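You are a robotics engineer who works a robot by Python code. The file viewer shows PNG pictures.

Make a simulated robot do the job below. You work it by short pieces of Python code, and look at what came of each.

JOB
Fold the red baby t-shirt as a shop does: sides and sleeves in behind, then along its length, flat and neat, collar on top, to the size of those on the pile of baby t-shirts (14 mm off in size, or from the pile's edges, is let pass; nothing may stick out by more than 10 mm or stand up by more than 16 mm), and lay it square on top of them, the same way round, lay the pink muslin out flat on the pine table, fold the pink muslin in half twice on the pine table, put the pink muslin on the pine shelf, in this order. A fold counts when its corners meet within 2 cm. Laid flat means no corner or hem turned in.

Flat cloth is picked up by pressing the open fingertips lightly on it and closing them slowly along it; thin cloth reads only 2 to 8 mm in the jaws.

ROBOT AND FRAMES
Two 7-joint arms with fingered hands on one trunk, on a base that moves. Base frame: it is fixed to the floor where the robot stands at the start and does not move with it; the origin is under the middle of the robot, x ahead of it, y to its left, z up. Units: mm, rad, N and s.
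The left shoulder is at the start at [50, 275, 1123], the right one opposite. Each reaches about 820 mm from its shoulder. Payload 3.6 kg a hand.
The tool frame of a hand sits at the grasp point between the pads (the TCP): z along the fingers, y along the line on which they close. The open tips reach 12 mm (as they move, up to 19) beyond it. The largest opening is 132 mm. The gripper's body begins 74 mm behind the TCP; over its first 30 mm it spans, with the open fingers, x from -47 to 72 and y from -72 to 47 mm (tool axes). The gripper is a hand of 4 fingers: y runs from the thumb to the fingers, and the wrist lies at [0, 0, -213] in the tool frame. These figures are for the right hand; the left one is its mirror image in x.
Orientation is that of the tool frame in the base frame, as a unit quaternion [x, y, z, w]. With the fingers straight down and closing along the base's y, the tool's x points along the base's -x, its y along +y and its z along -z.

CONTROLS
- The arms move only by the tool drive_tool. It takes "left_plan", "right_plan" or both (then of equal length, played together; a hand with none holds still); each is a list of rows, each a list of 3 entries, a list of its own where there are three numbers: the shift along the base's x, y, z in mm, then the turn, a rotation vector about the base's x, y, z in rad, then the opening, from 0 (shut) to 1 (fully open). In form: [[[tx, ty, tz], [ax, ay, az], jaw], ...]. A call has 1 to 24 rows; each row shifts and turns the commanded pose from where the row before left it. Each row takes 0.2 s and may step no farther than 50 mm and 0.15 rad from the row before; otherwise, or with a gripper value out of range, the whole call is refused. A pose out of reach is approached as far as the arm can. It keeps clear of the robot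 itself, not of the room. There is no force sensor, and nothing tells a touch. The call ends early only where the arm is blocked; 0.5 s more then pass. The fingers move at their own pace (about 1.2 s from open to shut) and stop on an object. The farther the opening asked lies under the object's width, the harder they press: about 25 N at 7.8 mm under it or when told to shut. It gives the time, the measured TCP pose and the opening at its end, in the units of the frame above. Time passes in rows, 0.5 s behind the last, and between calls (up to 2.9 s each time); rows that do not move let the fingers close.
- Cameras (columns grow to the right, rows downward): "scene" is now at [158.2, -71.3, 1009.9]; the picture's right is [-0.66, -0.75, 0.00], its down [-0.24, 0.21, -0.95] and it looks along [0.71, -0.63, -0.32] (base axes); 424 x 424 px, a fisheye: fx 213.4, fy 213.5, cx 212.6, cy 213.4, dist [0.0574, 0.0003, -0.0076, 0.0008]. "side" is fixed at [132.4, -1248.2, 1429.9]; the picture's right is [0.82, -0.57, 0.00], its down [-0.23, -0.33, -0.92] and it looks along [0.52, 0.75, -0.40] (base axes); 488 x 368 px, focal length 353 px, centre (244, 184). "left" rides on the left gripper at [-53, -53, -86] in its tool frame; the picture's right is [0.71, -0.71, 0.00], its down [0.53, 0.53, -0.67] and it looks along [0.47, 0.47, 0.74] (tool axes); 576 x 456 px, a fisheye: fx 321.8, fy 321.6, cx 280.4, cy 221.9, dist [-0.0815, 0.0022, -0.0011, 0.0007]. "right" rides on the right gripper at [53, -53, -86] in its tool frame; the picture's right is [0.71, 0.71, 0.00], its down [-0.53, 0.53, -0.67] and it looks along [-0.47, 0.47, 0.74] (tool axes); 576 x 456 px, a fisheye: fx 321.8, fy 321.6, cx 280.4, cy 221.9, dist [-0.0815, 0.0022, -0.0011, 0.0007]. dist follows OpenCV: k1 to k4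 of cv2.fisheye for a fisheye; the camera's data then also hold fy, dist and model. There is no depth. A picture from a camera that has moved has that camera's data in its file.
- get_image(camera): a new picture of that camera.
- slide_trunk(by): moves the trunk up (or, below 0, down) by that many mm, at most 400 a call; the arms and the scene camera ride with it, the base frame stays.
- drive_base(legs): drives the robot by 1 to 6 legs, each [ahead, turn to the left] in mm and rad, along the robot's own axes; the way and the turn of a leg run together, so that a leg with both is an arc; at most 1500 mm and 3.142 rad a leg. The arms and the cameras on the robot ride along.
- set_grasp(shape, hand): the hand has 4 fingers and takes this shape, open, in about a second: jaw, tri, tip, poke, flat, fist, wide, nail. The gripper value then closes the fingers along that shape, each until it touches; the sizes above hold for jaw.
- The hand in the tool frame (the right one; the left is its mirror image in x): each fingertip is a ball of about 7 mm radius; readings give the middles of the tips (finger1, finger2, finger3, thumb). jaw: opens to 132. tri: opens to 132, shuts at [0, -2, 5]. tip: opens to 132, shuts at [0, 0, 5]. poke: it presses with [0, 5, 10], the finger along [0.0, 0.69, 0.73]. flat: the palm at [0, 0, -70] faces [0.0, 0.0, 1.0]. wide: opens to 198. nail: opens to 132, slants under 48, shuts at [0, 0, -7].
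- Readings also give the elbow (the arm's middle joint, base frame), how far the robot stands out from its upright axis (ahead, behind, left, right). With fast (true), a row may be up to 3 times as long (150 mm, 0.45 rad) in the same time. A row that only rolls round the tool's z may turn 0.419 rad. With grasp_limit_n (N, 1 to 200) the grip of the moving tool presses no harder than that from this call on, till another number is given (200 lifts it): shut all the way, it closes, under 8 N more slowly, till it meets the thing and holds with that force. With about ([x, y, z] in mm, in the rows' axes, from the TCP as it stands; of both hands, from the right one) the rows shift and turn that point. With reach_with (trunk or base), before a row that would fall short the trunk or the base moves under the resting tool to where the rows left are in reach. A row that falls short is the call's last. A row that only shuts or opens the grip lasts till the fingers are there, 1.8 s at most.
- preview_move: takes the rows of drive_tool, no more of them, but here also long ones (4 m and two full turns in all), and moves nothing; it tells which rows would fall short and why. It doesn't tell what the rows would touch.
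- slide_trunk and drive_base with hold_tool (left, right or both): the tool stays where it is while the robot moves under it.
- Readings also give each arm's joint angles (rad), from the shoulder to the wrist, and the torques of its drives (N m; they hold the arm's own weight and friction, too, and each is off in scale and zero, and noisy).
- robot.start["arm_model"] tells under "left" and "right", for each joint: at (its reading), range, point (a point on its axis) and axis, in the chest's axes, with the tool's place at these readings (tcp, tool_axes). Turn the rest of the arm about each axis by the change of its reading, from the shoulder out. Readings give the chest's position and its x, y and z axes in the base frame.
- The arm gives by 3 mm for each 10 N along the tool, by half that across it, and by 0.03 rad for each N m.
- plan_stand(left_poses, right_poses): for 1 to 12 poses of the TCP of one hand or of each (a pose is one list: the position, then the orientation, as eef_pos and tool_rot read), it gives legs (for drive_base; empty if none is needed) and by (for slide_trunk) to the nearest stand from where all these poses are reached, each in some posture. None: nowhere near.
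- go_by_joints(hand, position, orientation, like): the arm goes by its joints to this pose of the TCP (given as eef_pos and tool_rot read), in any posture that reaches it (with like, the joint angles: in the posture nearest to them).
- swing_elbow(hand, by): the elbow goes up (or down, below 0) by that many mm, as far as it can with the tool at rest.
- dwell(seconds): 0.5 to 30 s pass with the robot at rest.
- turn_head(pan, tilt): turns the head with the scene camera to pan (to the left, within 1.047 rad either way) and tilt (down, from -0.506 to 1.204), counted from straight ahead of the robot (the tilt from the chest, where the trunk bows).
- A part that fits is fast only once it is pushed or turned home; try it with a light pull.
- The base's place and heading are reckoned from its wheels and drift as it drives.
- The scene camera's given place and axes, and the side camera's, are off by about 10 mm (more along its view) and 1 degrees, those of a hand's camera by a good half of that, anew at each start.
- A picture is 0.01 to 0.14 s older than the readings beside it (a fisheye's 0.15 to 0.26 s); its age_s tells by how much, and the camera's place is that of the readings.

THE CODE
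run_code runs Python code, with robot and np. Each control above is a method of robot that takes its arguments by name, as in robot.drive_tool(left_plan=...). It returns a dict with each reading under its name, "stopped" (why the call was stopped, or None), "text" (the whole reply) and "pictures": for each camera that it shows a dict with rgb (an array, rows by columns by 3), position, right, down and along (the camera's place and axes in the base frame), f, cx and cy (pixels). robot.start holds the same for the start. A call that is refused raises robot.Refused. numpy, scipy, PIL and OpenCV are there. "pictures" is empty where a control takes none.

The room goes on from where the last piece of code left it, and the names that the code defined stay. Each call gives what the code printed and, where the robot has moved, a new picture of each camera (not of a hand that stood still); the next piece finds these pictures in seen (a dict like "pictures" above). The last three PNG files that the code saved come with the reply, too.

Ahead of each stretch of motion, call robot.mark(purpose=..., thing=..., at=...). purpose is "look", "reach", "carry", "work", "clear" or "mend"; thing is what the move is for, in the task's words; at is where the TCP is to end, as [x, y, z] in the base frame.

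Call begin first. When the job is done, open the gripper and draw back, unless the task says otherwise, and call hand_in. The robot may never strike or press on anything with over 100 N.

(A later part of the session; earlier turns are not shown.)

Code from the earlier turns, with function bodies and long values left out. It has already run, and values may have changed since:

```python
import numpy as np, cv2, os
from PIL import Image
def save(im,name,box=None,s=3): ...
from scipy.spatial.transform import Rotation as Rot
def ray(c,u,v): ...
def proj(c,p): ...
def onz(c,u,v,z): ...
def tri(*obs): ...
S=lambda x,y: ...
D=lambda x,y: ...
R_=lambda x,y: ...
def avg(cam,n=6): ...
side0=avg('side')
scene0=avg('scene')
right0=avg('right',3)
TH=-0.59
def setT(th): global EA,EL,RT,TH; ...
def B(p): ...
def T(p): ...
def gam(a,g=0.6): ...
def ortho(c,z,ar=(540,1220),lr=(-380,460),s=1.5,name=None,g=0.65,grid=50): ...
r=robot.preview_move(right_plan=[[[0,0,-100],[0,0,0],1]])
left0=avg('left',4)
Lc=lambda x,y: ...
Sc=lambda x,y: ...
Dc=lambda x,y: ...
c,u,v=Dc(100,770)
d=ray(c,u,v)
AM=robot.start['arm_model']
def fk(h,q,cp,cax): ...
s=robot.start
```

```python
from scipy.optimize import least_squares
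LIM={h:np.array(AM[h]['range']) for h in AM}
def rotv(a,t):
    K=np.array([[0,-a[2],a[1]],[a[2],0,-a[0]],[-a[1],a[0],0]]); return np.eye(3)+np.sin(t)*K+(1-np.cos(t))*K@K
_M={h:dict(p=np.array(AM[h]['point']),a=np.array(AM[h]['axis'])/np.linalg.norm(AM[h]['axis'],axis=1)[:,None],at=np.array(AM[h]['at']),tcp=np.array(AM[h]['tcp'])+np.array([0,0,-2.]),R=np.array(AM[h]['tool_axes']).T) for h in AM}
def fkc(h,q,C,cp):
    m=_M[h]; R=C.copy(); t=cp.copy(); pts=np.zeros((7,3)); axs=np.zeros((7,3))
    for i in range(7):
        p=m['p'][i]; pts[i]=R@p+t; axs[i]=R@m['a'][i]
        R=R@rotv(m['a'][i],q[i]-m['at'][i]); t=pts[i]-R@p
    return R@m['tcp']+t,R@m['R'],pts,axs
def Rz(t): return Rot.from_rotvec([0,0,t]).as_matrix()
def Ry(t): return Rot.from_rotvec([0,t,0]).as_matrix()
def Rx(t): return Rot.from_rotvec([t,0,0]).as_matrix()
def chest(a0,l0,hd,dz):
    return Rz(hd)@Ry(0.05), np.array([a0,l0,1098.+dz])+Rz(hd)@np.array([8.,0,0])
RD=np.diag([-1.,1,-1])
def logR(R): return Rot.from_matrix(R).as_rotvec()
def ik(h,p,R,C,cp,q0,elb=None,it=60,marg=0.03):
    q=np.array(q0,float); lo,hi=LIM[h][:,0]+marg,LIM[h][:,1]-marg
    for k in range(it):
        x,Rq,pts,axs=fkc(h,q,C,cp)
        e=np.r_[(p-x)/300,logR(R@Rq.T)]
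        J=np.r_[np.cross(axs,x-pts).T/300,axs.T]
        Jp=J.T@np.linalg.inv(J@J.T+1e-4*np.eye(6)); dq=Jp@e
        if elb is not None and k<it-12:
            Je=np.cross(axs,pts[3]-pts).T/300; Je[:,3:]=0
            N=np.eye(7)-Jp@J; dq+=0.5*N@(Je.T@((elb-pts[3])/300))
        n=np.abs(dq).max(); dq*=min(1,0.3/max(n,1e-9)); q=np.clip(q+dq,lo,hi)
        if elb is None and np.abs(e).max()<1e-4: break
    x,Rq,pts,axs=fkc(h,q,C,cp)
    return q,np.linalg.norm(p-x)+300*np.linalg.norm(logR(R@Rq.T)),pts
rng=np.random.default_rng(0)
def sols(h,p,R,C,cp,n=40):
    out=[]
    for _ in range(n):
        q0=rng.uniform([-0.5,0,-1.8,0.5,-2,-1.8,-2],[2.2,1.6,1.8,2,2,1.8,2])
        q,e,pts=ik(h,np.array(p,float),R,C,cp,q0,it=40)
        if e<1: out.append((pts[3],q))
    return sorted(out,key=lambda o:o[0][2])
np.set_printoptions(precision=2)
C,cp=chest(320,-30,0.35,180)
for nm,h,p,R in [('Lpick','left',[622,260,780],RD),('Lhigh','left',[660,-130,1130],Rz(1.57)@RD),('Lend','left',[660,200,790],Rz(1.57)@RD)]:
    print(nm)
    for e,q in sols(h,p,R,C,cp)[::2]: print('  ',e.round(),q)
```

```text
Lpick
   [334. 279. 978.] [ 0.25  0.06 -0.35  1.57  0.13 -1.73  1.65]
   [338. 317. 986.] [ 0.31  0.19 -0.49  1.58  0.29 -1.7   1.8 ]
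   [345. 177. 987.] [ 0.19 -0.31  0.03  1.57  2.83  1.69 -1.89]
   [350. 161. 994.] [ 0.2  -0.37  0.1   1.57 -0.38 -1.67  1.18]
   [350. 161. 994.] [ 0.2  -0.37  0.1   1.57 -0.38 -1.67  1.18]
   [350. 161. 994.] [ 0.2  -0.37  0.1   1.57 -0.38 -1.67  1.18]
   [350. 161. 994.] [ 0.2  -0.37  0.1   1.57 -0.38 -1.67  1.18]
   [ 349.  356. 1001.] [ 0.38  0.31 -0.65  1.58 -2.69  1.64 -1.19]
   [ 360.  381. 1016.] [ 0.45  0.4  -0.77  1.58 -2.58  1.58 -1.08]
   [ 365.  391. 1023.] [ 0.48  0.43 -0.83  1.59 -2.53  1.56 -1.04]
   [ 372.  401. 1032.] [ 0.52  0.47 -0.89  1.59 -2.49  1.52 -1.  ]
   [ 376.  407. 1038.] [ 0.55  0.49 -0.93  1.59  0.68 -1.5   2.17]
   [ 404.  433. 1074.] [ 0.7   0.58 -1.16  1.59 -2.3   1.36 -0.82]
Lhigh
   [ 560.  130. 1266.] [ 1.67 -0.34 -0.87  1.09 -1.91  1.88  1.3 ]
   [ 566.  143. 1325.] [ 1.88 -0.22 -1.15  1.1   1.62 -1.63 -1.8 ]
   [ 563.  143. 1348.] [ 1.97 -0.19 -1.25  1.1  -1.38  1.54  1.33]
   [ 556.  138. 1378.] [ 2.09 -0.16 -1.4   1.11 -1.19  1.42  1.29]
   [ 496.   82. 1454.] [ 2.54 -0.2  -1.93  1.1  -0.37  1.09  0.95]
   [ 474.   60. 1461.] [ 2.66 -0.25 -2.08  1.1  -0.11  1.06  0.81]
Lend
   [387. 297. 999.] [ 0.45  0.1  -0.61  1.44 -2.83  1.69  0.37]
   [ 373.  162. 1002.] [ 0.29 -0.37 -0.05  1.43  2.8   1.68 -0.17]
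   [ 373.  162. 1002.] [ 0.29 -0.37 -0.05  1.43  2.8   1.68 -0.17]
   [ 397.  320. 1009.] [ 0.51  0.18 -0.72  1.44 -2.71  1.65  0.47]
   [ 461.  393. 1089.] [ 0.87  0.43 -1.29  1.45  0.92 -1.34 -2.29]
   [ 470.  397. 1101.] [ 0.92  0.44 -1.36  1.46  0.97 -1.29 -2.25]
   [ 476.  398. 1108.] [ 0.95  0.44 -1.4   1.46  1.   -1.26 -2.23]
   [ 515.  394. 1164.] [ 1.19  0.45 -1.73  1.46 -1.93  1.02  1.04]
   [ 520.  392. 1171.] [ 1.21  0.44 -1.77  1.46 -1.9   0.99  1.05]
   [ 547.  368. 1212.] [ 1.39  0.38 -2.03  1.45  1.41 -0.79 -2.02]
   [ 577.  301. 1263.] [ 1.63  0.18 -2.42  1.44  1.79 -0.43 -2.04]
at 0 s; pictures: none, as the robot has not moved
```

```python
robot.mark(purpose='reach',thing='red baby t-shirt',at=B([622,260,780]).tolist())
r=robot.set_grasp(shape='tip',hand='left'); r=robot.set_grasp(shape='tip',hand='right'); print(r['text'])
```

```text
t: 1.8
left_eef_pos: [414.6, -59.8, 1081.2]
left_tool_rot: [0.003, 1.0, 0.003, 0.0]
left_gripper_width: 131.7
left_shape: tip
left_fingertips: [[-95.9, -0.4, -9.1], [0.7, 73.5, 5.1], [96.4, 0.5, -9.1], [0.2, -72.3, 4.7]]
left_joint angles: [1.929, 0.279, -1.073, 1.23, -1.354, 1.834, -0.164]
left_joint torques: [12.45, 5.12, 4.61, -1.77, -0.04, -0.06, 0.01]
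left_elbow: [342.0, 208.0, 1216.0]
right_eef_pos: [335.9, -482.3, 1047.0]
right_tool_rot: [0.003, 1.0, -0.001, 0.002]
right_gripper_width: 132.0
right_shape: tip
right_fingertips: [[95.2, -0.3, -7.4], [-0.4, 72.1, 4.8], [-96.0, -0.2, -8.2], [-0.1, -73.0, 4.5]]
right_joint angles: [0.365, 1.991, -0.096, 1.92, -1.107, 1.627, 1.963]
right_joint torques: [5.05, 10.28, 6.29, -2.1, 0.04, 0.12, -0.01]
right_elbow: [59.1, -566.0, 1231.1]
trunk travel left (down, up): [-375.0, 301.0]
robot x, y, heading: [3.0, 1.4, 0.004]
stands out: [520.0, 250.0, 350.0, 640.0]
chest position: [11.3, -0.2, 1097.9]
chest axes: [[0.9987, 0.0, -0.0501], [0.0, 1.0, 0.0001], [0.0501, -0.0001, 0.9987]]
head pan, tilt: [-0.723, 0.319]
at 2 s; pictures: scene, side
```

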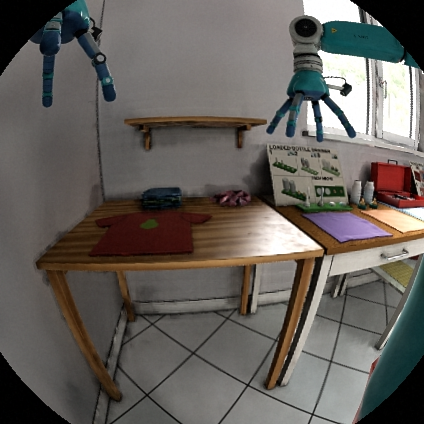

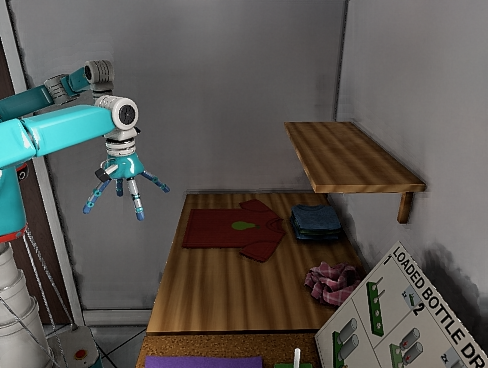

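```python
from scipy.spatial.transform import Slerp
d2r=np.pi/180
def ori(yaw,tilt=0,tdir=0):
    "tool down, yaw about z (deg, table frame); then lean the fingers by tilt toward direction tdir"
    ax=np.array([np.sin(tdir*d2r),-np.cos(tdir*d2r),0])
    return Rot.from_rotvec(ax*tilt*d2r).as_matrix()@Rz(yaw*d2r)@RD
def simpath(h,q,st,wps,n=6,show=True):
    C,cp=chest(*st); x,R,_,_=fkc(h,np.array(q),C,cp); q=np.array(q); out=[]
    for p,Rt in wps:
        p=np.array(p,float); rv=logR(Rt@R.T); worst=0; ml=-1e9
        for k in range(1,n+1):
            q,e,pts=ik(h,x+(p-x)*k/n,Rot.from_rotvec(rv*k/n).as_matrix()@R,C,cp,q,it=25); worst=max(worst,e); ml=max(ml,pts[3][1])
        x,R=p,Rt
        if show: print(h[0],p.round(),'err %.0f'%worst,'elb',pts[3].round(),'maxl %.0f'%ml,'wr',pts[5].round(),'d %.0f'%np.linalg.norm(pts[5]-pts[1]),q)
    return q
qL,qR=r['left_joint angles'],r['right_joint angles']
for st in [(340,-40,0.22,100)]:
  for yl in (-53,):
    simpath('left',qL,st,[([640,50,860],ori(yl)),([640,50,780],ori(yl)),([680,100,1000],ori(yl-30)),([620,120,1130],ori(yl-90)),([760,120,980],ori(yl-90,15)),([900,120,815],ori(yl-90,30)),([840,120,790],ori(yl-90,15))])
  for yr in (16,):
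    simpath('right',qR,st,[([860,-30,860],ori(yr)),([860,-30,780],ori(yr)),([830,-60,1050],ori(yr-30)),([620,-125,1200],ori(yr-90)),([770,-125,1050],ori(yr-90,15)),([930,-125,890],ori(yr-90,30)),([760,-125,790],ori(yr-90))])
```

```text
l [640.  50. 860.] err 0 elb [ 614.  333. 1130.] maxl 333 wr [ 640.   50. 1075.] d 393 [ 1.33  0.41 -1.5   1.92 -1.89  1.41 -0.92]
l [640.  50. 780.] err 0 elb [ 601.  322. 1086.] maxl 332 wr [640.  50. 995.] d 428 [ 1.21  0.34 -1.61  1.76 -2.03  1.3  -0.97]
l [ 680.  100. 1000.] err 0 elb [ 607.  379. 1235.] maxl 379 wr [ 680.  100. 1215.] d 380 [ 1.58  0.65 -1.33  1.97 -1.53  1.5  -1.6 ]
l [ 620.  120. 1130.] err 0 elb [ 582.  403. 1299.] maxl 403 wr [ 620.  120. 1345.] d 341 [ 1.73  0.8  -1.05  2.14 -1.21  1.7  -2.53]
l [760. 120. 980.] err 0 elb [ 602.  390. 1209.] maxl 403 wr [ 704.  120. 1188.] d 398 [ 1.49  0.66 -1.32  1.9  -1.86  1.44 -2.73]
l [900. 120. 815.] err 0 elb [ 610.  319. 1105.] maxl 384 wr [ 792.  120. 1001.] d 527 [ 1.27  0.35 -1.5   1.21 -2.31  0.96 -2.89]
l [840. 120. 790.] err 2 elb [ 613.  321. 1115.] maxl 323 wr [784. 120. 998.] d 521 [ 1.3   0.36 -1.58  1.25 -2.    1.03 -2.97]
r [860. -30. 860.] err 0 elb [ 728. -288. 1073.] maxl -288 wr [ 860.  -30. 1075.] d 514 [ 1.09  0.41 -0.97  1.3  -2.07  1.62  2.48]
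r [860. -30. 780.] err 0 elb [ 711. -273. 1044.] maxl -273 wr [860. -30. 995.] d 541 [ 1.02  0.33 -1.03  1.11 -2.15  1.46  2.4 ]
r [ 830.  -60. 1050.] err 84 elb [ 752. -309. 1140.] maxl -290 wr [ 829.  -60. 1265.] d 455 [ 1.25  0.53 -0.7   1.62 -1.86  1.98  2.97]
r [ 620. -125. 1200.] err 310 elb [ 528. -274. 1534.] maxl -237 wr [ 651. -114. 1326.] d 300 [ 2.94  0.64 -2.54  2.3   0.21  0.99  2.97]
r [ 770. -125. 1050.] err 296 elb [ 527. -160. 1501.] maxl -160 wr [ 644.  -69. 1252.] d 311 [ 2.86  0.26 -2.54  2.26  0.41  0.26  2.97]
r [ 930. -125.  890.] err 272 elb [ 737. -242. 1327.] maxl -144 wr [ 823. -125. 1076.] d 440 [ 2.    0.49 -2.54  1.7   1.1  -0.49  1.91]
r [ 760. -125.  790.] err 0 elb [ 749. -235. 1273.] maxl -230 wr [ 760. -125. 1005.] d 419 [ 1.84  0.43 -2.48  1.8   1.66 -0.37  1.46]
at 2 s; pictures: none, as the robot has not moved
```

```python
for st in [(290,-60,0.27,90),(300,-60,0.3,140)]:
    print(st)
    q=simpath('left',qL,st,[([640,50,900],ori(60)),([640,50,780],ori(125)),([660,60,1000],ori(110)),([590,55,1120],ori(35)),([740,55,980],ori(35,15)),([905,55,815],ori(35,40)),([840,55,790],ori(35,15))])
    q=simpath('right',qR,st,[([780,-130,900],ori(100)),([860,-30,780],ori(196)),([830,-60,1050],ori(180)),([590,-175,1195],ori(106)),([740,-175,1050],ori(106,15)),([930,-175,890],ori(106,35)),([760,-175,790],ori(106))])
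```

```text
(290, -60, 0.27, 90)
l [640.  50. 900.] err 0 elb [ 554.  323. 1158.] maxl 323 wr [ 640.   50. 1115.] d 424 [ 1.44  0.43 -1.41  1.78 -1.74  1.44  0.84]
l [640.  50. 780.] err 0 elb [ 531.  308. 1068.] maxl 322 wr [640.  50. 995.] d 464 [ 1.18  0.32 -1.47  1.58 -2.    1.36  1.88]
l [ 660.   60. 1000.] err 0 elb [ 556.  329. 1194.] maxl 329 wr [ 660.   60. 1215.] d 428 [ 1.52  0.47 -1.19  1.76 -1.6   1.65  1.65]
l [ 590.   55. 1120.] err 0 elb [ 552.  331. 1255.] maxl 334 wr [ 590.   55. 1335.] d 387 [ 1.68  0.53 -0.96  1.94 -1.33  1.83  0.58]
l [740.  55. 980.] err 0 elb [ 559.  316. 1179.] maxl 331 wr [ 684.   55. 1188.] d 454 [ 1.49  0.42 -1.23  1.63 -1.9   1.52  0.27]
l [905.  55. 815.] err 0 elb [ 550.  218. 1080.] maxl 310 wr [767.  55. 980.] d 577 [ 1.29  0.04 -1.44  0.79 -2.45  0.8   0.15]
l [840.  55. 790.] err 0 elb [ 551.  203. 1085.] maxl 220 wr [784.  55. 998.] d 586 [ 1.3  -0.01 -1.33  0.68 -2.02  1.09 -0.22]
r [ 780. -130.  900.] err 0 elb [ 684. -400. 1075.] maxl -400 wr [ 780. -130. 1115.] d 425 [ 0.97  0.75 -0.87  1.77 -1.95  1.75  1.15]
r [860. -30. 780.] err 0 elb [ 688. -250. 1073.] maxl -250 wr [860. -30. 995.] d 572 [ 1.17  0.31 -1.18  0.84 -1.93  1.33 -0.85]
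r [ 830.  -60. 1050.] err 0 elb [ 723. -319. 1193.] maxl -274 wr [ 830.  -60. 1265.] d 495 [ 1.44  0.65 -0.95  1.41 -1.68  1.83 -0.29]
r [ 590. -175. 1195.] err 0 elb [ 691. -421. 1296.] maxl -345 wr [ 590. -175. 1410.] d 304 [ 1.65  1.05 -0.65  2.28 -0.9   1.92  1.77]
r [ 740. -175. 1050.] err 0 elb [ 689. -457. 1194.] maxl -428 wr [ 684. -175. 1258.] d 314 [ 1.25  1.08 -0.86  2.24 -1.72  1.8   1.35]
r [ 930. -175.  890.] err 0 elb [ 685. -434. 1107.] maxl -434 wr [ 807. -175. 1066.] d 443 [ 1.03  0.9  -1.12  1.68 -2.46  1.28  1.07]
r [ 760. -175.  790.] err 0 elb [ 664. -441. 1064.] maxl -437 wr [ 760. -175. 1005.] d 426 [ 0.87  0.86 -1.14  1.77 -2.03  1.41  1.04]
(300, -60, 0.3, 140)
l [640.  50. 900.] err 0 elb [ 551.  318. 1178.] maxl 318 wr [ 640.   50. 1115.] d 436 [ 1.37  0.36 -1.49  1.72 -1.83  1.38  0.83]
l [640.  50. 780.] err 0 elb [ 518.  296. 1085.] maxl 316 wr [640.  50. 995.] d 487 [ 1.09  0.24 -1.5   1.46 -2.09  1.3   1.81]
l [ 660.   60. 1000.] err 0 elb [ 553.  329. 1208.] maxl 329 wr [ 660.   60. 1215.] d 429 [ 1.43  0.42 -1.24  1.75 -1.72  1.61  1.64]
l [ 590.   55. 1120.] err 0 elb [ 554.  337. 1277.] maxl 338 wr [ 590.   55. 1335.] d 373 [ 1.61  0.5  -1.05  2.01 -1.43  1.76  0.58]
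l [740.  55. 980.] err 0 elb [ 558.  315. 1205.] maxl 336 wr [ 684.   55. 1188.] d 457 [ 1.44  0.37 -1.31  1.62 -1.98  1.44  0.28]
l [905.  55. 815.] err 0 elb [ 537.  178. 1106.] maxl 307 wr [767.  55. 980.] d 596 [ 1.23 -0.13 -1.48  0.5  -2.43  0.64  0.08]
l [840.  55. 790.] err 0 elb [ 533.  133. 1120.] maxl 182 wr [784.  55. 998.] d 603 [ 1.27 -0.27 -1.3   0.18 -1.98  0.92 -0.49]
r [ 780. -130.  900.] err 0 elb [ 689. -405. 1104.] maxl -405 wr [ 780. -130. 1115.] d 422 [ 0.87  0.76 -0.92  1.79 -2.03  1.66  1.17]
r [860. -30. 780.] err 0 elb [ 693. -242. 1100.] maxl -242 wr [860. -30. 995.] d 577 [ 1.1   0.29 -1.22  0.79 -1.94  1.23 -0.85]
r [ 830.  -60. 1050.] err 0 elb [ 738. -331. 1219.] maxl -272 wr [ 830.  -60. 1265.] d 475 [ 1.35  0.7  -1.    1.52 -1.71  1.75 -0.22]
r [ 590. -175. 1195.] err 0 elb [ 715. -420. 1318.] maxl -356 wr [ 590. -175. 1410.] d 261 [ 1.54  1.06 -0.67  2.44 -0.98  1.84  1.85]
r [ 740. -175. 1050.] err 0 elb [ 701. -461. 1219.] maxl -429 wr [ 684. -175. 1258.] d 293 [ 1.13  1.1  -0.92  2.32 -1.85  1.74  1.41]
r [ 930. -175.  890.] err 0 elb [ 693. -432. 1135.] maxl -432 wr [ 807. -175. 1066.] d 445 [ 0.94  0.9  -1.16  1.68 -2.56  1.22  1.15]
r [ 760. -175.  790.] err 0 elb [ 671. -436. 1094.] maxl -435 wr [ 760. -175. 1005.] d 436 [ 0.8   0.84 -1.19  1.72 -2.11  1.31  1.05]
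at 2 s; pictures: none, as the robot has not moved
```

```python
def base_T(r):
    x,y,h=r['robot x, y, heading']; p=T([x,y,0]); return np.array([p[0],p[1],h-TH])
def arc(s,leg):
    d,t=leg; a,l,h=s
    if abs(t)<1e-6: return np.array([a+d*np.cos(h),l+d*np.sin(h),h])
    return np.array([a+d/t*(np.sin(h+t)-np.sin(h)),l-d/t*(np.cos(h+t)-np.cos(h)),h+t])
s0=base_T(r); goal=np.array([290,-60,0.27])
def f(x):
    s=arc(arc(s0,(40,x[0])),(x[1],x[2])); return (s-goal)*[1,1,300]
x=least_squares(f,[-1,260,0.7]).x; print(s0,x,f(x))
robot.mark(purpose='reach',thing='red baby t-shirt',at=B([640,50,780]).tolist())
r=robot.drive_base(legs=[[40,float(x[0])],[float(x[1]),float(x[2])]]); print(r['stopped'],base_T(r))
r=robot.slide_trunk(by=90)
r=robot.turn_head(pan=-0.2,tilt=0.65); print(r['text'])
```

```text
[1.71 2.83 0.59] [ -1.33 269.69   1.01] [ 0. -0. -0.]
None [295.98 -53.46   0.3 ]
t: 11.6
left_eef_pos: [592.5, -383.6, 1170.3]
left_tool_rot: [0.147, 0.989, 0.004, 0.0]
left_gripper_width: 131.7
left_shape: tip
left_fingertips: [[-95.9, -0.4, -9.1], [0.7, 73.5, 5.1], [96.1, -0.4, -9.7], [0.2, -72.3, 4.7]]
left_joint angles: [1.939, 0.283, -1.143, 1.196, -1.299, 1.787, -0.204]
left_joint torques: [12.39, 5.64, 4.45, -2.05, -0.05, -0.07, 0.01]
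left_elbow: [589.0, -103.0, 1316.9]
right_eef_pos: [396.9, -765.7, 1136.6]
right_tool_rot: [0.147, 0.989, -0.001, 0.002]
right_gripper_width: 131.7
right_shape: tip
right_fingertips: [[96.2, 0.1, -9.0], [-0.4, 72.1, 4.8], [-95.8, -0.4, -8.4], [-0.1, -73.0, 4.5]]
right_joint angles: [0.065, 2.224, -0.019, 1.876, -0.937, 1.414, 1.829]
right_joint torques: [5.32, 8.98, 5.55, -3.14, 0.07, 0.17, -0.01]
right_elbow: [108.9, -731.0, 1377.9]
trunk travel left (down, up): [-464.0, 211.0]
robot x, y, heading: [216.2, -209.1, -0.293]
stands out: [520.0, 260.0, 350.0, 600.0]
chest position: [216.5, -209.3, 1186.9]
chest axes: [[0.9583, -0.2852, -0.018], [0.2852, 0.9585, 0.0001], [0.0173, -0.0052, 0.9998]]
head pan, tilt: [-0.201, 0.649]
at 12 s; pictures: scene, right, left, side
```

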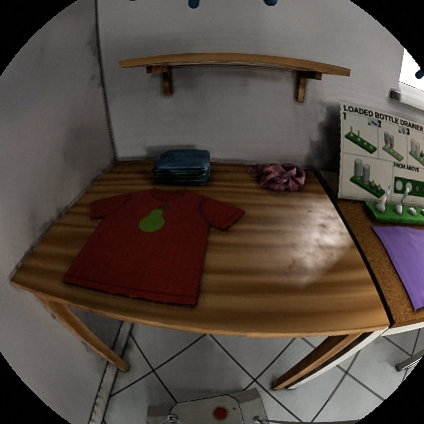

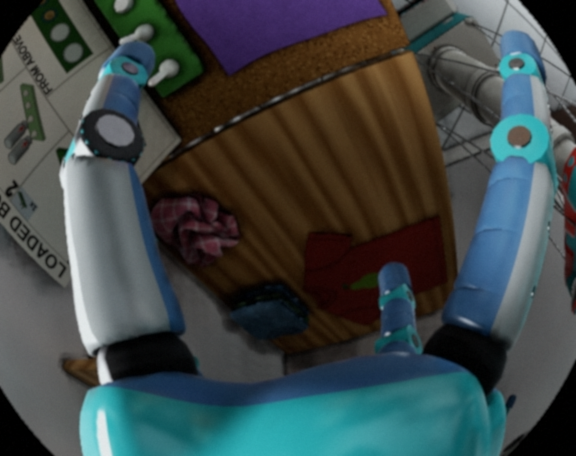

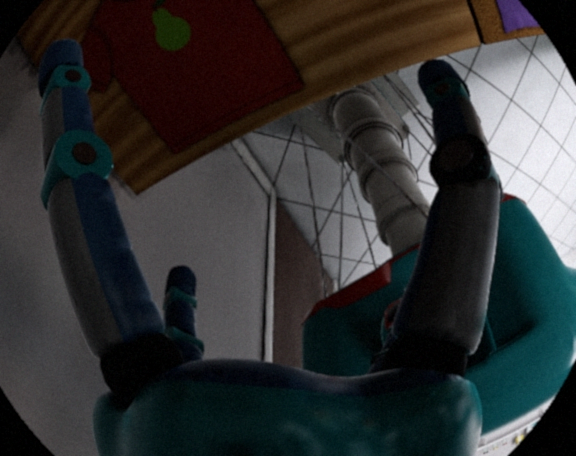

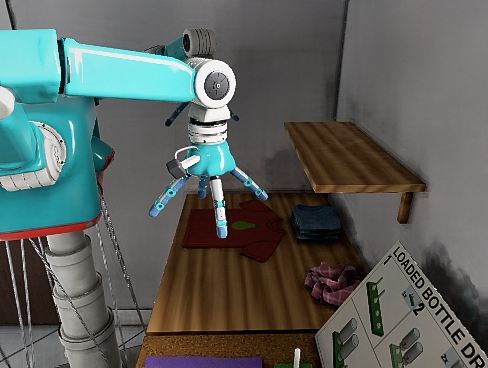

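```python
st1=r
scene1=avg('scene'); right1=avg('right',4); left1=avg('left',6); side1=avg('side',3)
save(gam(scene1['rgb']),'a.png',(0,40,424,350),4)
save(gam(right1['rgb']),'b.png',(130,30,480,380),4)
save(gam(left1['rgb']),'c.png',(0,0,520,220),3)
```

```text
at 12 s; pictures: a.png, b.png, c.png
```

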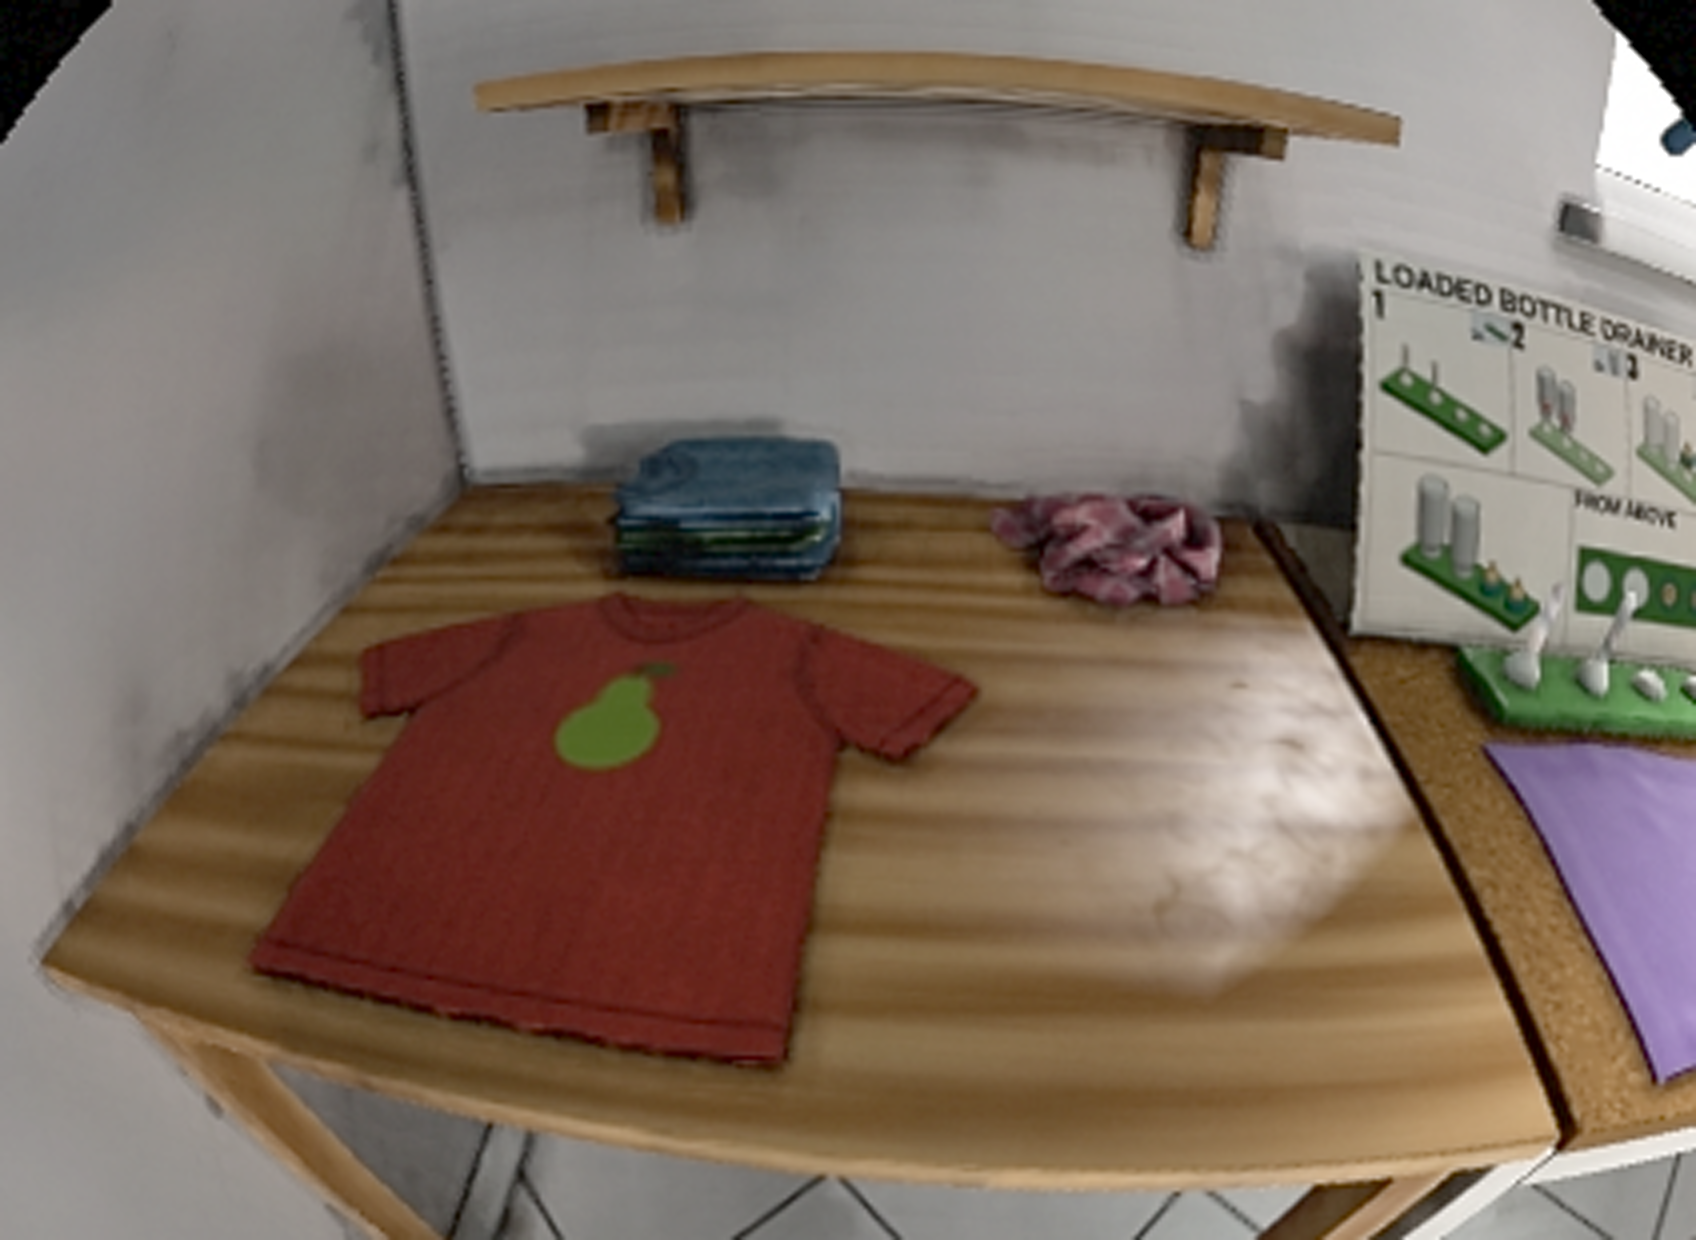

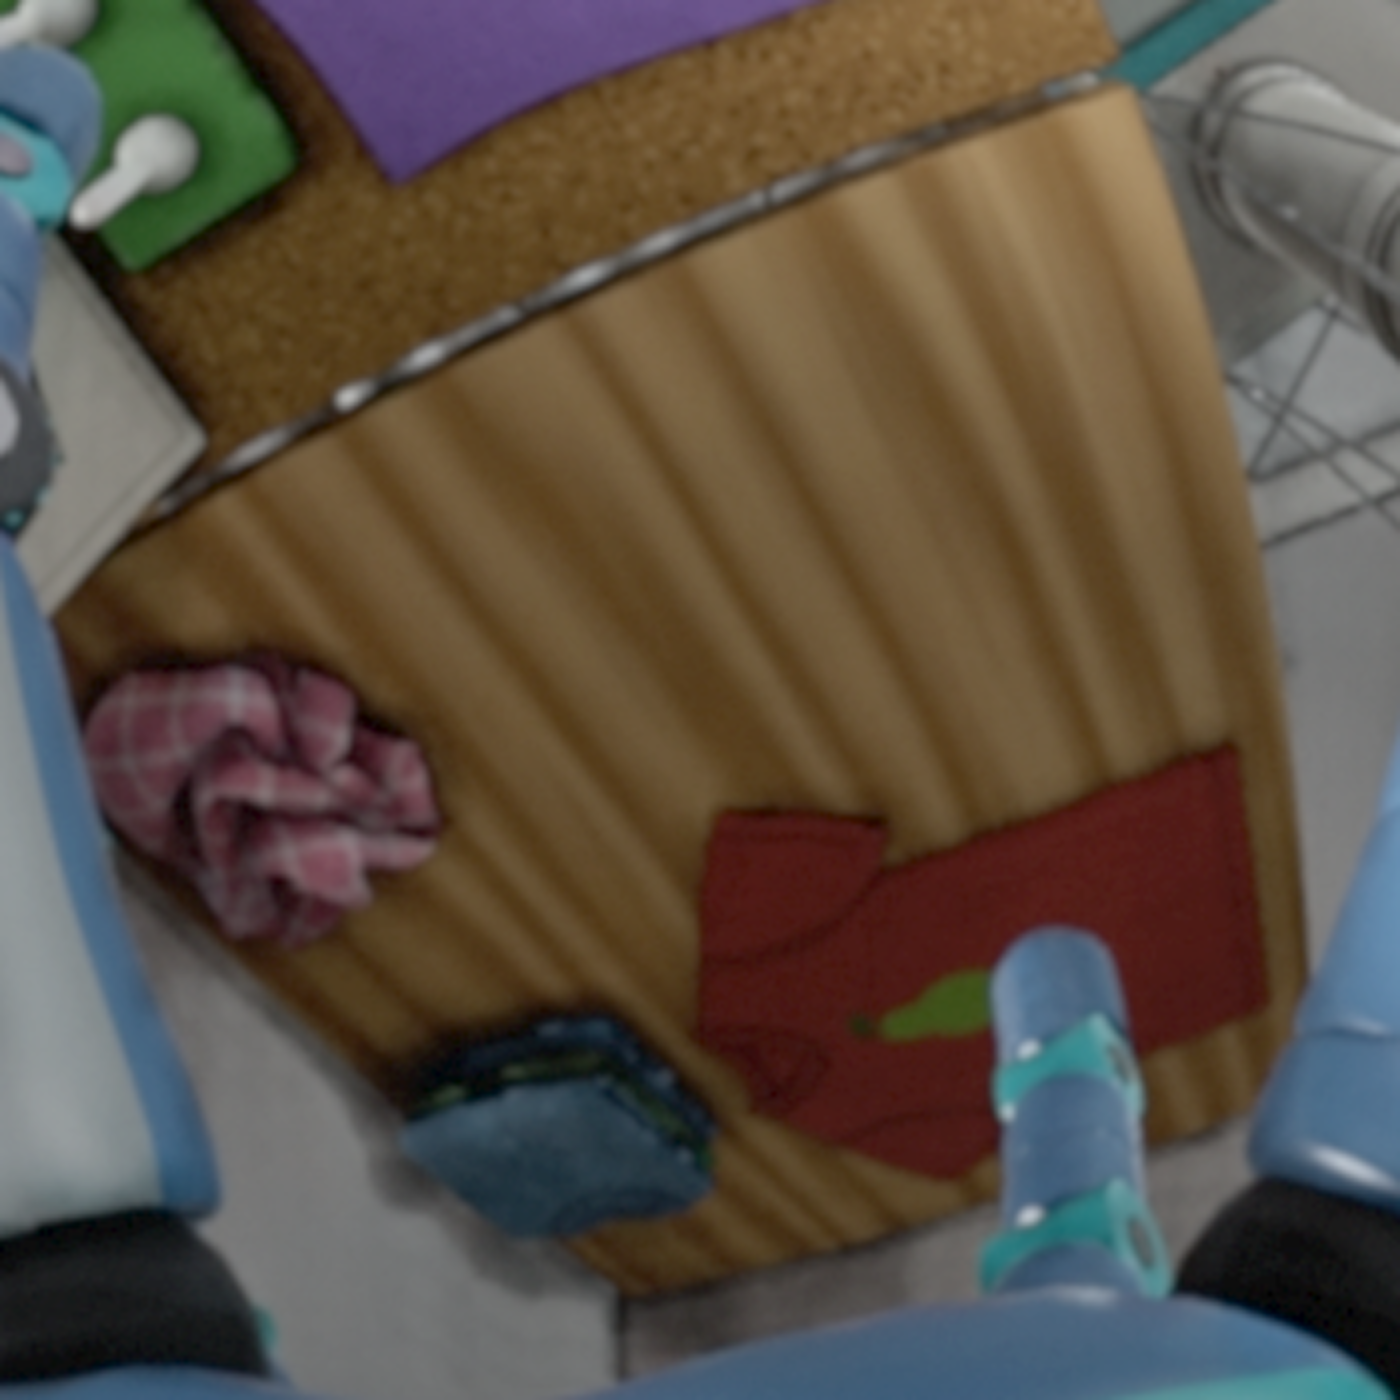

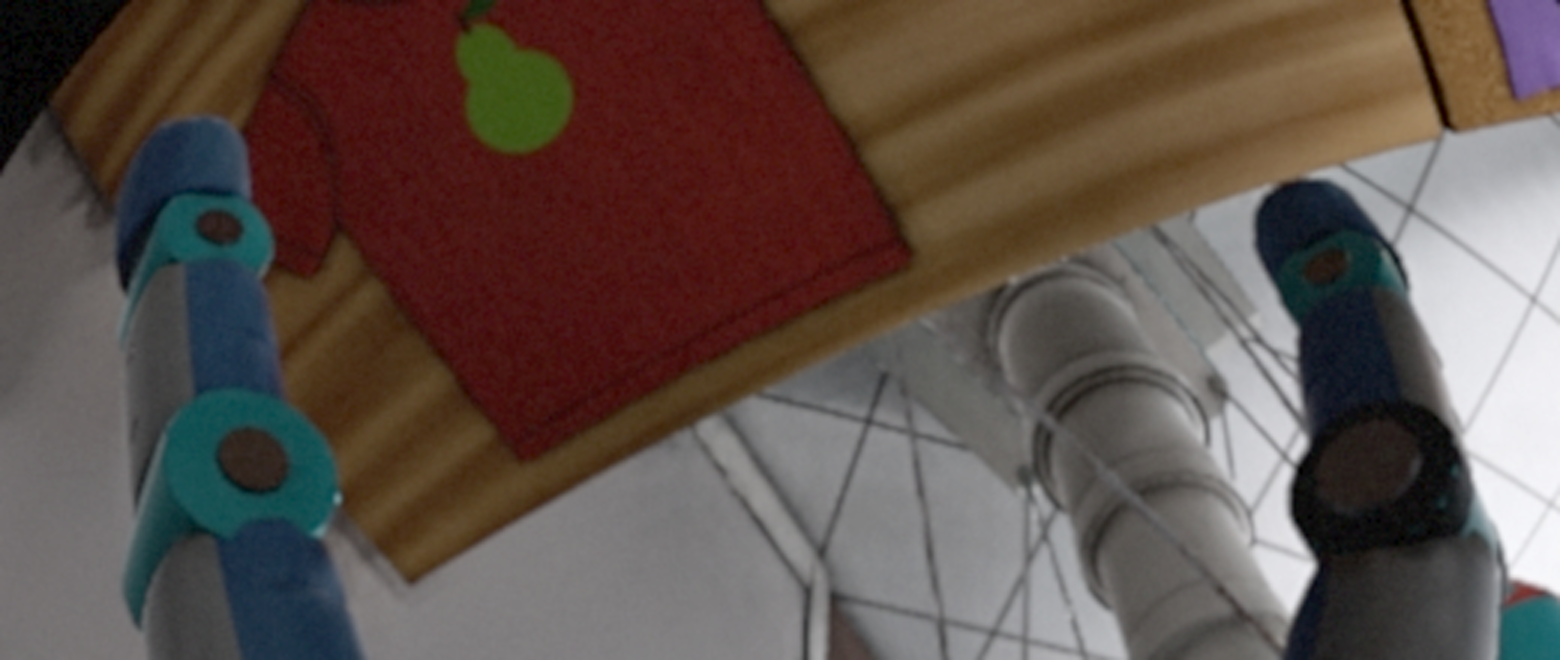

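```python
def px(box,s): return lambda x,y:(box[0]+(x+.5)/s-.5,box[1]+(y+.5)/s-.5)
PICS={}; OBS=[]
def addpic(name,c,cam,stand,conv,pts,sig=0.7):
    PICS[name]=dict(c=c,cam=cam,stand=stand)
    for k,v in pts.items(): OBS.append((name,k,np.array(conv(*v)),sig))
STANDS={0:np.array(robot.start['robot x, y, heading']),1:np.array(st1['robot x, y, heading'])}
addpic('scene0',scene0,'scene',0,px((20,100),4),dict(tFL=(66,650),tFR=(1216,597),tBL=(340,405),hemL=(276,622),hemR=(692,607),slL=(301,483),slR=(768,465),cuffR=(725,493),shFL=(418,78),shFR=(987,79),pear=(516,502)))
addpic('side0',side0,'side',-1,px((130,100),4),dict(tFL=(229,378),tFR=(66,929),tBL=(782,374),hemL=(245,437),hemR=(208,588),slL=(503,397),slR=(538,649),cuffR=(440,609),cuffL=(437,412),shFL=(616,89),shFR=(744,338),pear=(437,503),neckL=(613,478),neckR=(623,532)),0.5)
addpic('right0',right0,'right',0,px((0,0),3),dict(tFL=(953,1001),hemL=(886,917),hemR=(810,630)))
addpic('scene1',scene1,'scene',1,px((0,40),4),dict(tFL=(42,960),tFR=(1558,1135),tBL=(466,484),tBR=(1250,518),hemL=(250,965),hemR=(784,1062),slL=(361,651),slR=(979,689),cuffR=(903,760),cuffL=(365,715),shFL=(476,86),shFR=(1400,118),pear=(607,733),neckL=(613,594),neckR=(747,598),pitR=(838,739),pitL=(414,710)),0.5)
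addpic('right1',right1,'right',1,px((130,30),4),dict(tFR=(1135,84),tBL=(622,1298),hemL=(1270,1003),hemR=(1235,743),slL=(955,1180),slR=(717,812),cuffR=(888,822),pear=(965,1002),pitR=(883,872)))
addpic('left1',left1,'left',1,px((0,0),3),dict(tFL=(412,583),tFR=(1445,132),hemL=(522,462),hemR=(912,260),cuffL=(312,277),pear=(520,101),pitL=(343,228)))
FLAT={k:4. for k in 'hemL hemR slL slR cuffR cuffL pear neckL neckR pitL pitR'.split()}
A_FRONT,L_RIGHT=576.,-318.
def camW(c,mount,stand,sc,arm=None):
    R=np.stack([c['right'],c['down'],c['along']],1); p=np.array(c['position'],float)
    p=p+R@mount[:3]; R=R@Rot.from_rotvec(mount[3:]).as_matrix()
    p=T(p); R=RT.T@R
    if arm is not None: p=p+arm[:3]; R=Rot.from_rotvec(arm[3:]).as_matrix()@R
    if stand>=0:
        o=T([STANDS[stand][0],STANDS[stand][1],0]); Q=Rz(sc[2]); p=Q@(p-o)+o+np.array([sc[0],sc[1],0]); R=Q@R
    d=dict(c); d.update(position=p,right=R[:,0],down=R[:,1],along=R[:,2]); return d
CAL=dict(mount={k:np.zeros(6) for k in ('scene','side','left','right')},sc={},arm={},tab=np.array([768.,1176,425]),pts={})
EXTRA=[]
def bundle(verbose=True):
    names=sorted({o[1] for o in OBS}-{'tFL','tFR','tBL','tBR'}); ents=[]
    for k in CAL['mount']: ents.append(('mount',k,6))
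    for s in STANDS: CAL['sc'].setdefault(s,np.zeros(3)); ents.append(('sc',s,3))
    for n,pc in PICS.items():
        if pc['cam']!='side': CAL['arm'].setdefault(n,np.zeros(6)); ents.append(('arm',n,6))
    for n in names:
        if n not in CAL['pts']:
            ob=[(camW(PICS[o[0]]['c'],CAL['mount'][PICS[o[0]]['cam']],PICS[o[0]]['stand'],CAL['sc'].get(PICS[o[0]]['stand'])),*o[2]) for o in OBS if o[1]==n]
            CAL['pts'][n]=tri(*ob)[0] if len(ob)>1 else onz(*ob[0],770)
        ents.append(('pts',n,3))
    x0=np.r_[np.concatenate([CAL[a][b] for a,b,_ in ents]),CAL['tab']]
    def un(x):
        i=0
        for a,b,n in ents: CAL[a][b]=x[i:i+n].copy(); i+=n
        CAL['tab']=x[i:].copy()
    def res(x,det=False):
        un(x); zt,ab,ll=CAL['tab']; pt=dict(CAL['pts'],tFL=np.array([A_FRONT,ll,zt]),tFR=np.array([A_FRONT,L_RIGHT,zt]),tBL=np.array([ab,ll,zt]),tBR=np.array([ab,L_RIGHT,zt]))
        cw={n:camW(pc['c'],CAL['mount'][pc['cam']],pc['stand'],CAL['sc'].get(pc['stand']),CAL['arm'].get(n)) for n,pc in PICS.items()}
        o=[(proj(cw[n],pt[k])-uv)/s for n,k,uv,s in OBS]
        if det: return o
        for k,m in CAL['mount'].items(): o.append(m/(np.array([10,10,15,.015,.015,.015])*(0.5 if k in('left','right') else 1)*(1.5 if k=='side' else 1)))
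        for s,m in CAL['sc'].items(): o.append(m/np.array([25,25,.04]))
        for n,m in CAL['arm'].items(): o.append(m/(np.array([2,2,2,.005,.005,.005])*(0.4 if PICS[n]['cam']=='scene' else 1)))
        for k,h in FLAT.items():
            if k in pt: o.append([(pt[k][2]-zt-h)/1.5])
        for e in EXTRA: o.append(np.atleast_1d(e(pt)))
        return np.concatenate(o)
    s=least_squares(res,x0,x_scale='jac',loss='soft_l1',f_scale=2); un(s.x)
    if verbose:
        print('cost',s.cost,'n',len(OBS),'tab',CAL['tab'])
        for k,m in CAL['mount'].items(): print(k,m[:3],np.degrees(m[3:]))
        for k,m in CAL['sc'].items(): print('stand',k,m[:2],np.degrees(m[2]).round(2))
        for (n,k,uv,sg),e in zip(OBS,res(s.x,True)):
            if np.abs(e).max()>2.2: print('  big',n,k,e*sg)
EXTRA.append(lambda pt:[(pt['shFL'][2]-pt['shFR'][2])/0.7,(pt['shFL'][0]-pt['shFR'][0])/2])
bundle()
for k,v in CAL['pts'].items(): print(k,v)
```

```text
cost 35.17843457711152 n 61 tab [ 756.85 1173.46  443.03]
scene [ -1.02   1.06 -17.34] [-0.22  0.66  0.05]
side [-10.59   7.3   23.97] [-0.22  0.3   0.  ]
left [ 2.95  3.02 -5.26] [-0.21 -0.27  0.11]
right [-4.3   0.43  5.72] [ 0.07  0.37 -0.14]
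stand 0 [-4.05  8.05] 0.68
stand 1 [-2.97  8.3 ] 0.42
  big scene1 tBL [ 1.81 -0.44]
cuffL [799.45 335.36 762.38]
cuffR [799.41  -7.71 762.17]
hemL [610.2  296.15 760.37]
hemR [610.11  29.03 762.16]
neckL [963.11 213.98 759.32]
neckR [960.69 111.57 761.24]
pear [802.19 163.29 761.53]
pitL [809.26 299.14 761.25]
pitR [814.18  29.06 760.62]
shFL [ 956.35  259.66 1116.26]
shFR [ 957.13 -273.03 1116.43]
slL [868.02 379.95 761.51]
slR [874.26 -52.41 759.43]
at 12 s; pictures: none, as the robot has not moved
```

```python
from scipy.interpolate import PchipInterpolator
CUR=dict(stand=1,r=r,jaw={'left':1.0,'right':1.0})
def _o():
    s=CUR['stand']; return T([STANDS[s][0],STANDS[s][1],0]),CAL['sc'][s]
def toW(p,R=None):
    o,sc=_o(); Q=Rz(sc[2]); pw=Q@(T(p)-o)+o+np.array([sc[0],sc[1],0])
    return pw if R is None else (pw,Q@RT.T@R)
def vecB(v): return B(Rz(-_o()[1][2])@np.asarray(v,float))
def toB(p):
    o,sc=_o(); return B(Rz(-sc[2])@(np.asarray(p,float)-o-np.array([sc[0],sc[1],0]))+o)
def pose(h,r=None):
    r=r or CUR['r']; return toW(r[h+'_eef_pos'],Rot.from_quat(r[h+'_tool_rot']).as_matrix())
def tips(h,r=None):
    r=r or CUR['r']; p,R=pose(h,r); return p+np.array(r[h+'_fingertips'])@R.T
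def report(r=None,hs=('left','right')):
    r=r or CUR['r']; print('t',r['t'],'stopped',r['stopped'])
    for h in hs:
        p,R=pose(h,r); print(h,'tcp',p.round(1),'z',R[:,2].round(2),'y',R[:,1].round(2),'w',r[h+'_gripper_width'],'elb',toW(r[h+'_elbow']).round(),'q',np.array(r[h+'_joint angles']))
        print('    tips',np.array(r[h+'_fingertips'])[[1,3]].tolist(),'tq',np.array(r[h+'_joint torques']))
CMD={}
def sync(h=None):
    for k in ([h] if h else ['left','right']): CMD[k]=pose(k)
sync()
def make(W,step=40,rstep=0.14,ease=True,n=None):
    "W: {hand:[(p,R,jaw),...]} -> rows, smooth through the waypoints"
    K=len(next(iter(W.values()))); seq={}
    for h,w in W.items():
        ps=[CMD[h][0]]; Rs=[CMD[h][1]]; js=[CUR['jaw'][h]]
        for p,R,j in w:
            ps.append(ps[-1] if p is None else np.array(p,float)); Rs.append(Rs[-1] if R is None else R); js.append(js[-1] if j is None else j)
        seq[h]=(np.array(ps),Rs,np.array(js))
    cost=np.array([max(max(np.linalg.norm(s[0][k+1]-s[0][k])/step,np.linalg.norm(logR(s[1][k+1]@s[1][k].T))/rstep,0.3) for s in seq.values()) for k in range(K)])
    u=np.r_[0,np.cumsum(cost)]; N=n or int(np.ceil(u[-1]+(1.2 if ease and u[-1]>2 else 0)))
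    while True:
        w=np.ones(N)
        if ease and N>=4: w[0]=0.55; w[-1]=0.4; w[-2]=0.85
        t=np.cumsum(w)/w.sum()*u[-1]; t[-1]=u[-1]; rows={}; ok=True; path={}
        for h,(ps,Rs,js) in seq.items():
            Pn=PchipInterpolator(u,ps)(t) if K>1 else ps[0]+np.outer(t/u[-1],ps[1]-ps[0]); Rn=Slerp(u,Rot.from_matrix(np.array(Rs)))(t).as_matrix(); Jn=np.interp(t,u,js)
            p0,R0=ps[0],Rs[0]; rr=[]
            for p,R,j in zip(Pn,Rn,Jn):
                dp=vecB(p-p0); dr=vecB(logR(R@R0.T)); p0,R0=p,R
                if np.linalg.norm(dp)>49.5 or np.linalg.norm(dr)>0.149: ok=False
                rr.append([dp.tolist(),dr.tolist(),float(np.clip(j,0,1))])
            rows[h]=rr; path[h]=list(zip(Pn,Rn,Jn))
        if ok: return rows,path
        N+=1
def move(W,dry=False,quiet=False,kw={},**k):
    rows,path=make(W,**k); N=len(next(iter(rows.values())))
    if dry:
        print('rows',N)
        if N>24:
            g=int(np.ceil(N/24)); rows={h:[[np.sum([x[0] for x in rr[i:i+g]],0).tolist(),Rot.from_matrix(np.linalg.multi_dot([np.eye(3),np.eye(3)]+[Rot.from_rotvec(x[1]).as_matrix() for x in rr[i:i+g]][::-1])).as_rotvec().tolist(),rr[min(i+g,N)-1][2]] for i in range(0,N,g)] for h,rr in rows.items()}
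        print(robot.preview_move(**{h+'_plan':rr for h,rr in rows.items()})['text']); return
    nc=int(np.ceil(N/24)); per=int(np.ceil(N/nc))
    for i in range(0,N,per):
        r=robot.drive_tool(**{h+'_plan':rr[i:i+per] for h,rr in rows.items()},**kw); CUR['r']=r; bad=bool(r['stopped'])
        for h in rows:
            p,R,j=path[h][min(i+per,N)-1]; CMD[h]=(p,R); CUR['jaw'][h]=j
            e=np.linalg.norm(pose(h)[0]-p)
            if e>10: print('!!',h,'off by',(pose(h)[0]-p).round()); bad=True
        if bad:
            print(r['text'][:600]); sync(); break
    if not quiet: report(r,tuple(rows))
    return r
def mark(purpose,thing,at): robot.mark(purpose=purpose,thing=thing,at=toB(at).round().tolist())
report()
W={'left':[([680,40,1020],ori(65),0.7),([650,50,900],ori(100),0.4),([638,50,830],ori(120),0.28)],
   'right':[([770,-270,1020],ori(95),0.7),([830,-90,900],ori(160),0.4),([866,-22,830],ori(196),0.28)]}
move(W,dry=True)
```

```text
t 11.6 stopped None
left tcp [ 702.3   22.2 1170.3] z [-0.    0.01 -1.  ] y [-0.3   0.95  0.01] w 131.7 elb [ 542.  252. 1317.] q [ 1.94  0.28 -1.14  1.2  -1.3   1.79 -0.2 ]
    tips [[0.7, 73.5, 5.1], [0.2, -72.3, 4.7]] tq [12.39  5.64  4.45 -2.05 -0.05 -0.07  0.01]
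right tcp [ 755.5 -403.8 1136.6] z [ 0. -0. -1.] y [-0.3   0.95 -0.  ] w 131.7 elb [ 498. -537. 1378.] q [ 0.07  2.22 -0.02  1.88 -0.94  1.41  1.83]
    tips [[-0.4, 72.1, 4.8], [-0.1, -73.0, 4.5]] tq [ 5.32  8.98  5.55 -3.14  0.07  0.17 -0.01]
rows 24
right hand would fall short: row 13, 14, 15, 16, 17, 18, 19, 20, 21, 22, 23, 24 (row 13: joint 1, 2 at its end (1 is at the shoulder); short by 3.0 mm and 0.017 rad; another posture of the arm reaches the last pose; with reach_with the robot looks for a place from which the rows are in reach)
left fingertips at the last pose, as now bent (base frame): [[561.0, -229.0, 841.0], [481.0, -319.0, 827.0], [547.0, -420.0, 842.0], [627.0, -330.0, 827.0]]
right fingertips at the last pose, as now bent (base frame): [[793.0, -542.0, 841.0], [679.0, -580.0, 827.0], [610.0, -482.0, 841.0], [724.0, -442.0, 827.0]]
at 12 s; pictures: scene, side
```

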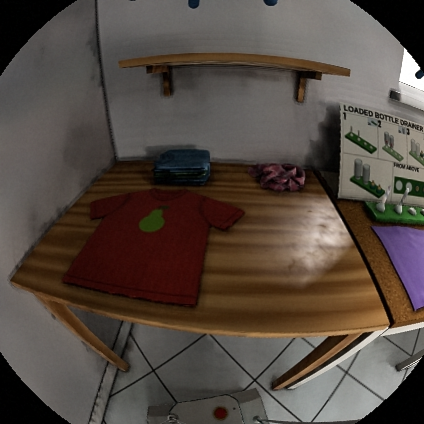

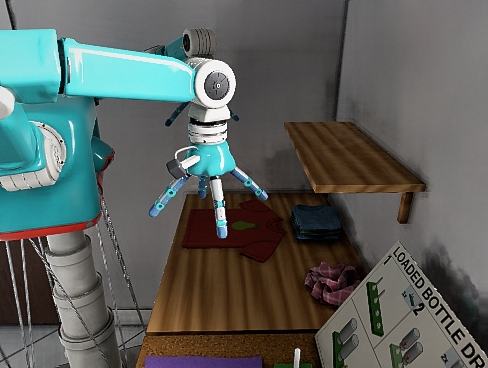

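```python
def chestW(r=None):
    r=r or CUR['r']; p,R=toW(r['chest position'],np.array(r['chest axes']).T); return R,p
def quatB(R): return Rot.from_matrix(RT@Rz(-_o()[1][2])@R).as_quat().tolist()
def jpath(h,q1,n=8):
    C,cp=chestW(); q0=np.array(CUR['r'][h+'_joint angles'])
    for t in np.linspace(0,1,n+1):
        x,R,pts,_=fkc(h,q0+(q1-q0)*t,C,cp); print('%.2f'%t,'tcp',x.round(),'z',R[:,2].round(2),'wr',pts[5].round(),'elb',pts[3].round())
C,cp=chestW()
q1,e,pts=ik('right',np.array([866,-22,830.]),ori(196),C,cp,[1.17,0.4,-1.18,0.9,-1.93,1.33,-0.85],elb=np.array([690,-300,1110.])); print(q1,e,pts[3])
jpath('right',q1)
move({'left':W['left']},dry=True)
```

```text
[ 1.2   0.46 -1.21  1.02 -1.84  1.4  -0.76] 6.346442733552813e-13 [ 709.15 -258.84 1102.  ]
0.00 tcp [ 754. -404. 1136.] z [ 0. -0. -1.] wr [ 754. -404. 1351.] elb [ 498. -537. 1378.]
0.12 tcp [ 788. -433. 1103.] z [ 0.05  0.13 -0.99] wr [ 777. -461. 1315.] elb [ 509. -571. 1319.]
0.25 tcp [ 819. -438. 1050.] z [ 0.05  0.23 -0.97] wr [ 807. -488. 1259.] elb [ 534. -583. 1256.]
0.38 tcp [ 847. -412.  988.] z [ 0.02  0.3  -0.95] wr [ 842. -477. 1193.] elb [ 569. -573. 1196.]
0.50 tcp [ 869. -357.  929.] z [-0.04  0.33 -0.94] wr [ 877. -428. 1131.] elb [ 610. -540. 1147.]
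0.62 tcp [ 882. -280.  880.] z [-0.1   0.31 -0.94] wr [ 903. -347. 1083.] elb [ 650. -487. 1112.]
0.75 tcp [ 884. -193.  847.] z [-0.13  0.24 -0.96] wr [ 912. -245. 1054.] elb [ 684. -418. 1093.]
0.88 tcp [ 878. -105.  831.] z [-0.11  0.13 -0.99] wr [ 901. -132. 1042.] elb [ 705. -340. 1091.]
1.00 tcp [866. -22. 830.] z [-0. -0. -1.] wr [ 866.  -22. 1045.] elb [ 709. -259. 1102.]
rows 15
every row is in reach
left fingertips at the last pose, as now bent (base frame): [[561.0, -229.0, 841.0], [481.0, -319.0, 827.0], [547.0, -420.0, 842.0], [627.0, -330.0, 827.0]]
at 12 s; pictures: scene, side
```

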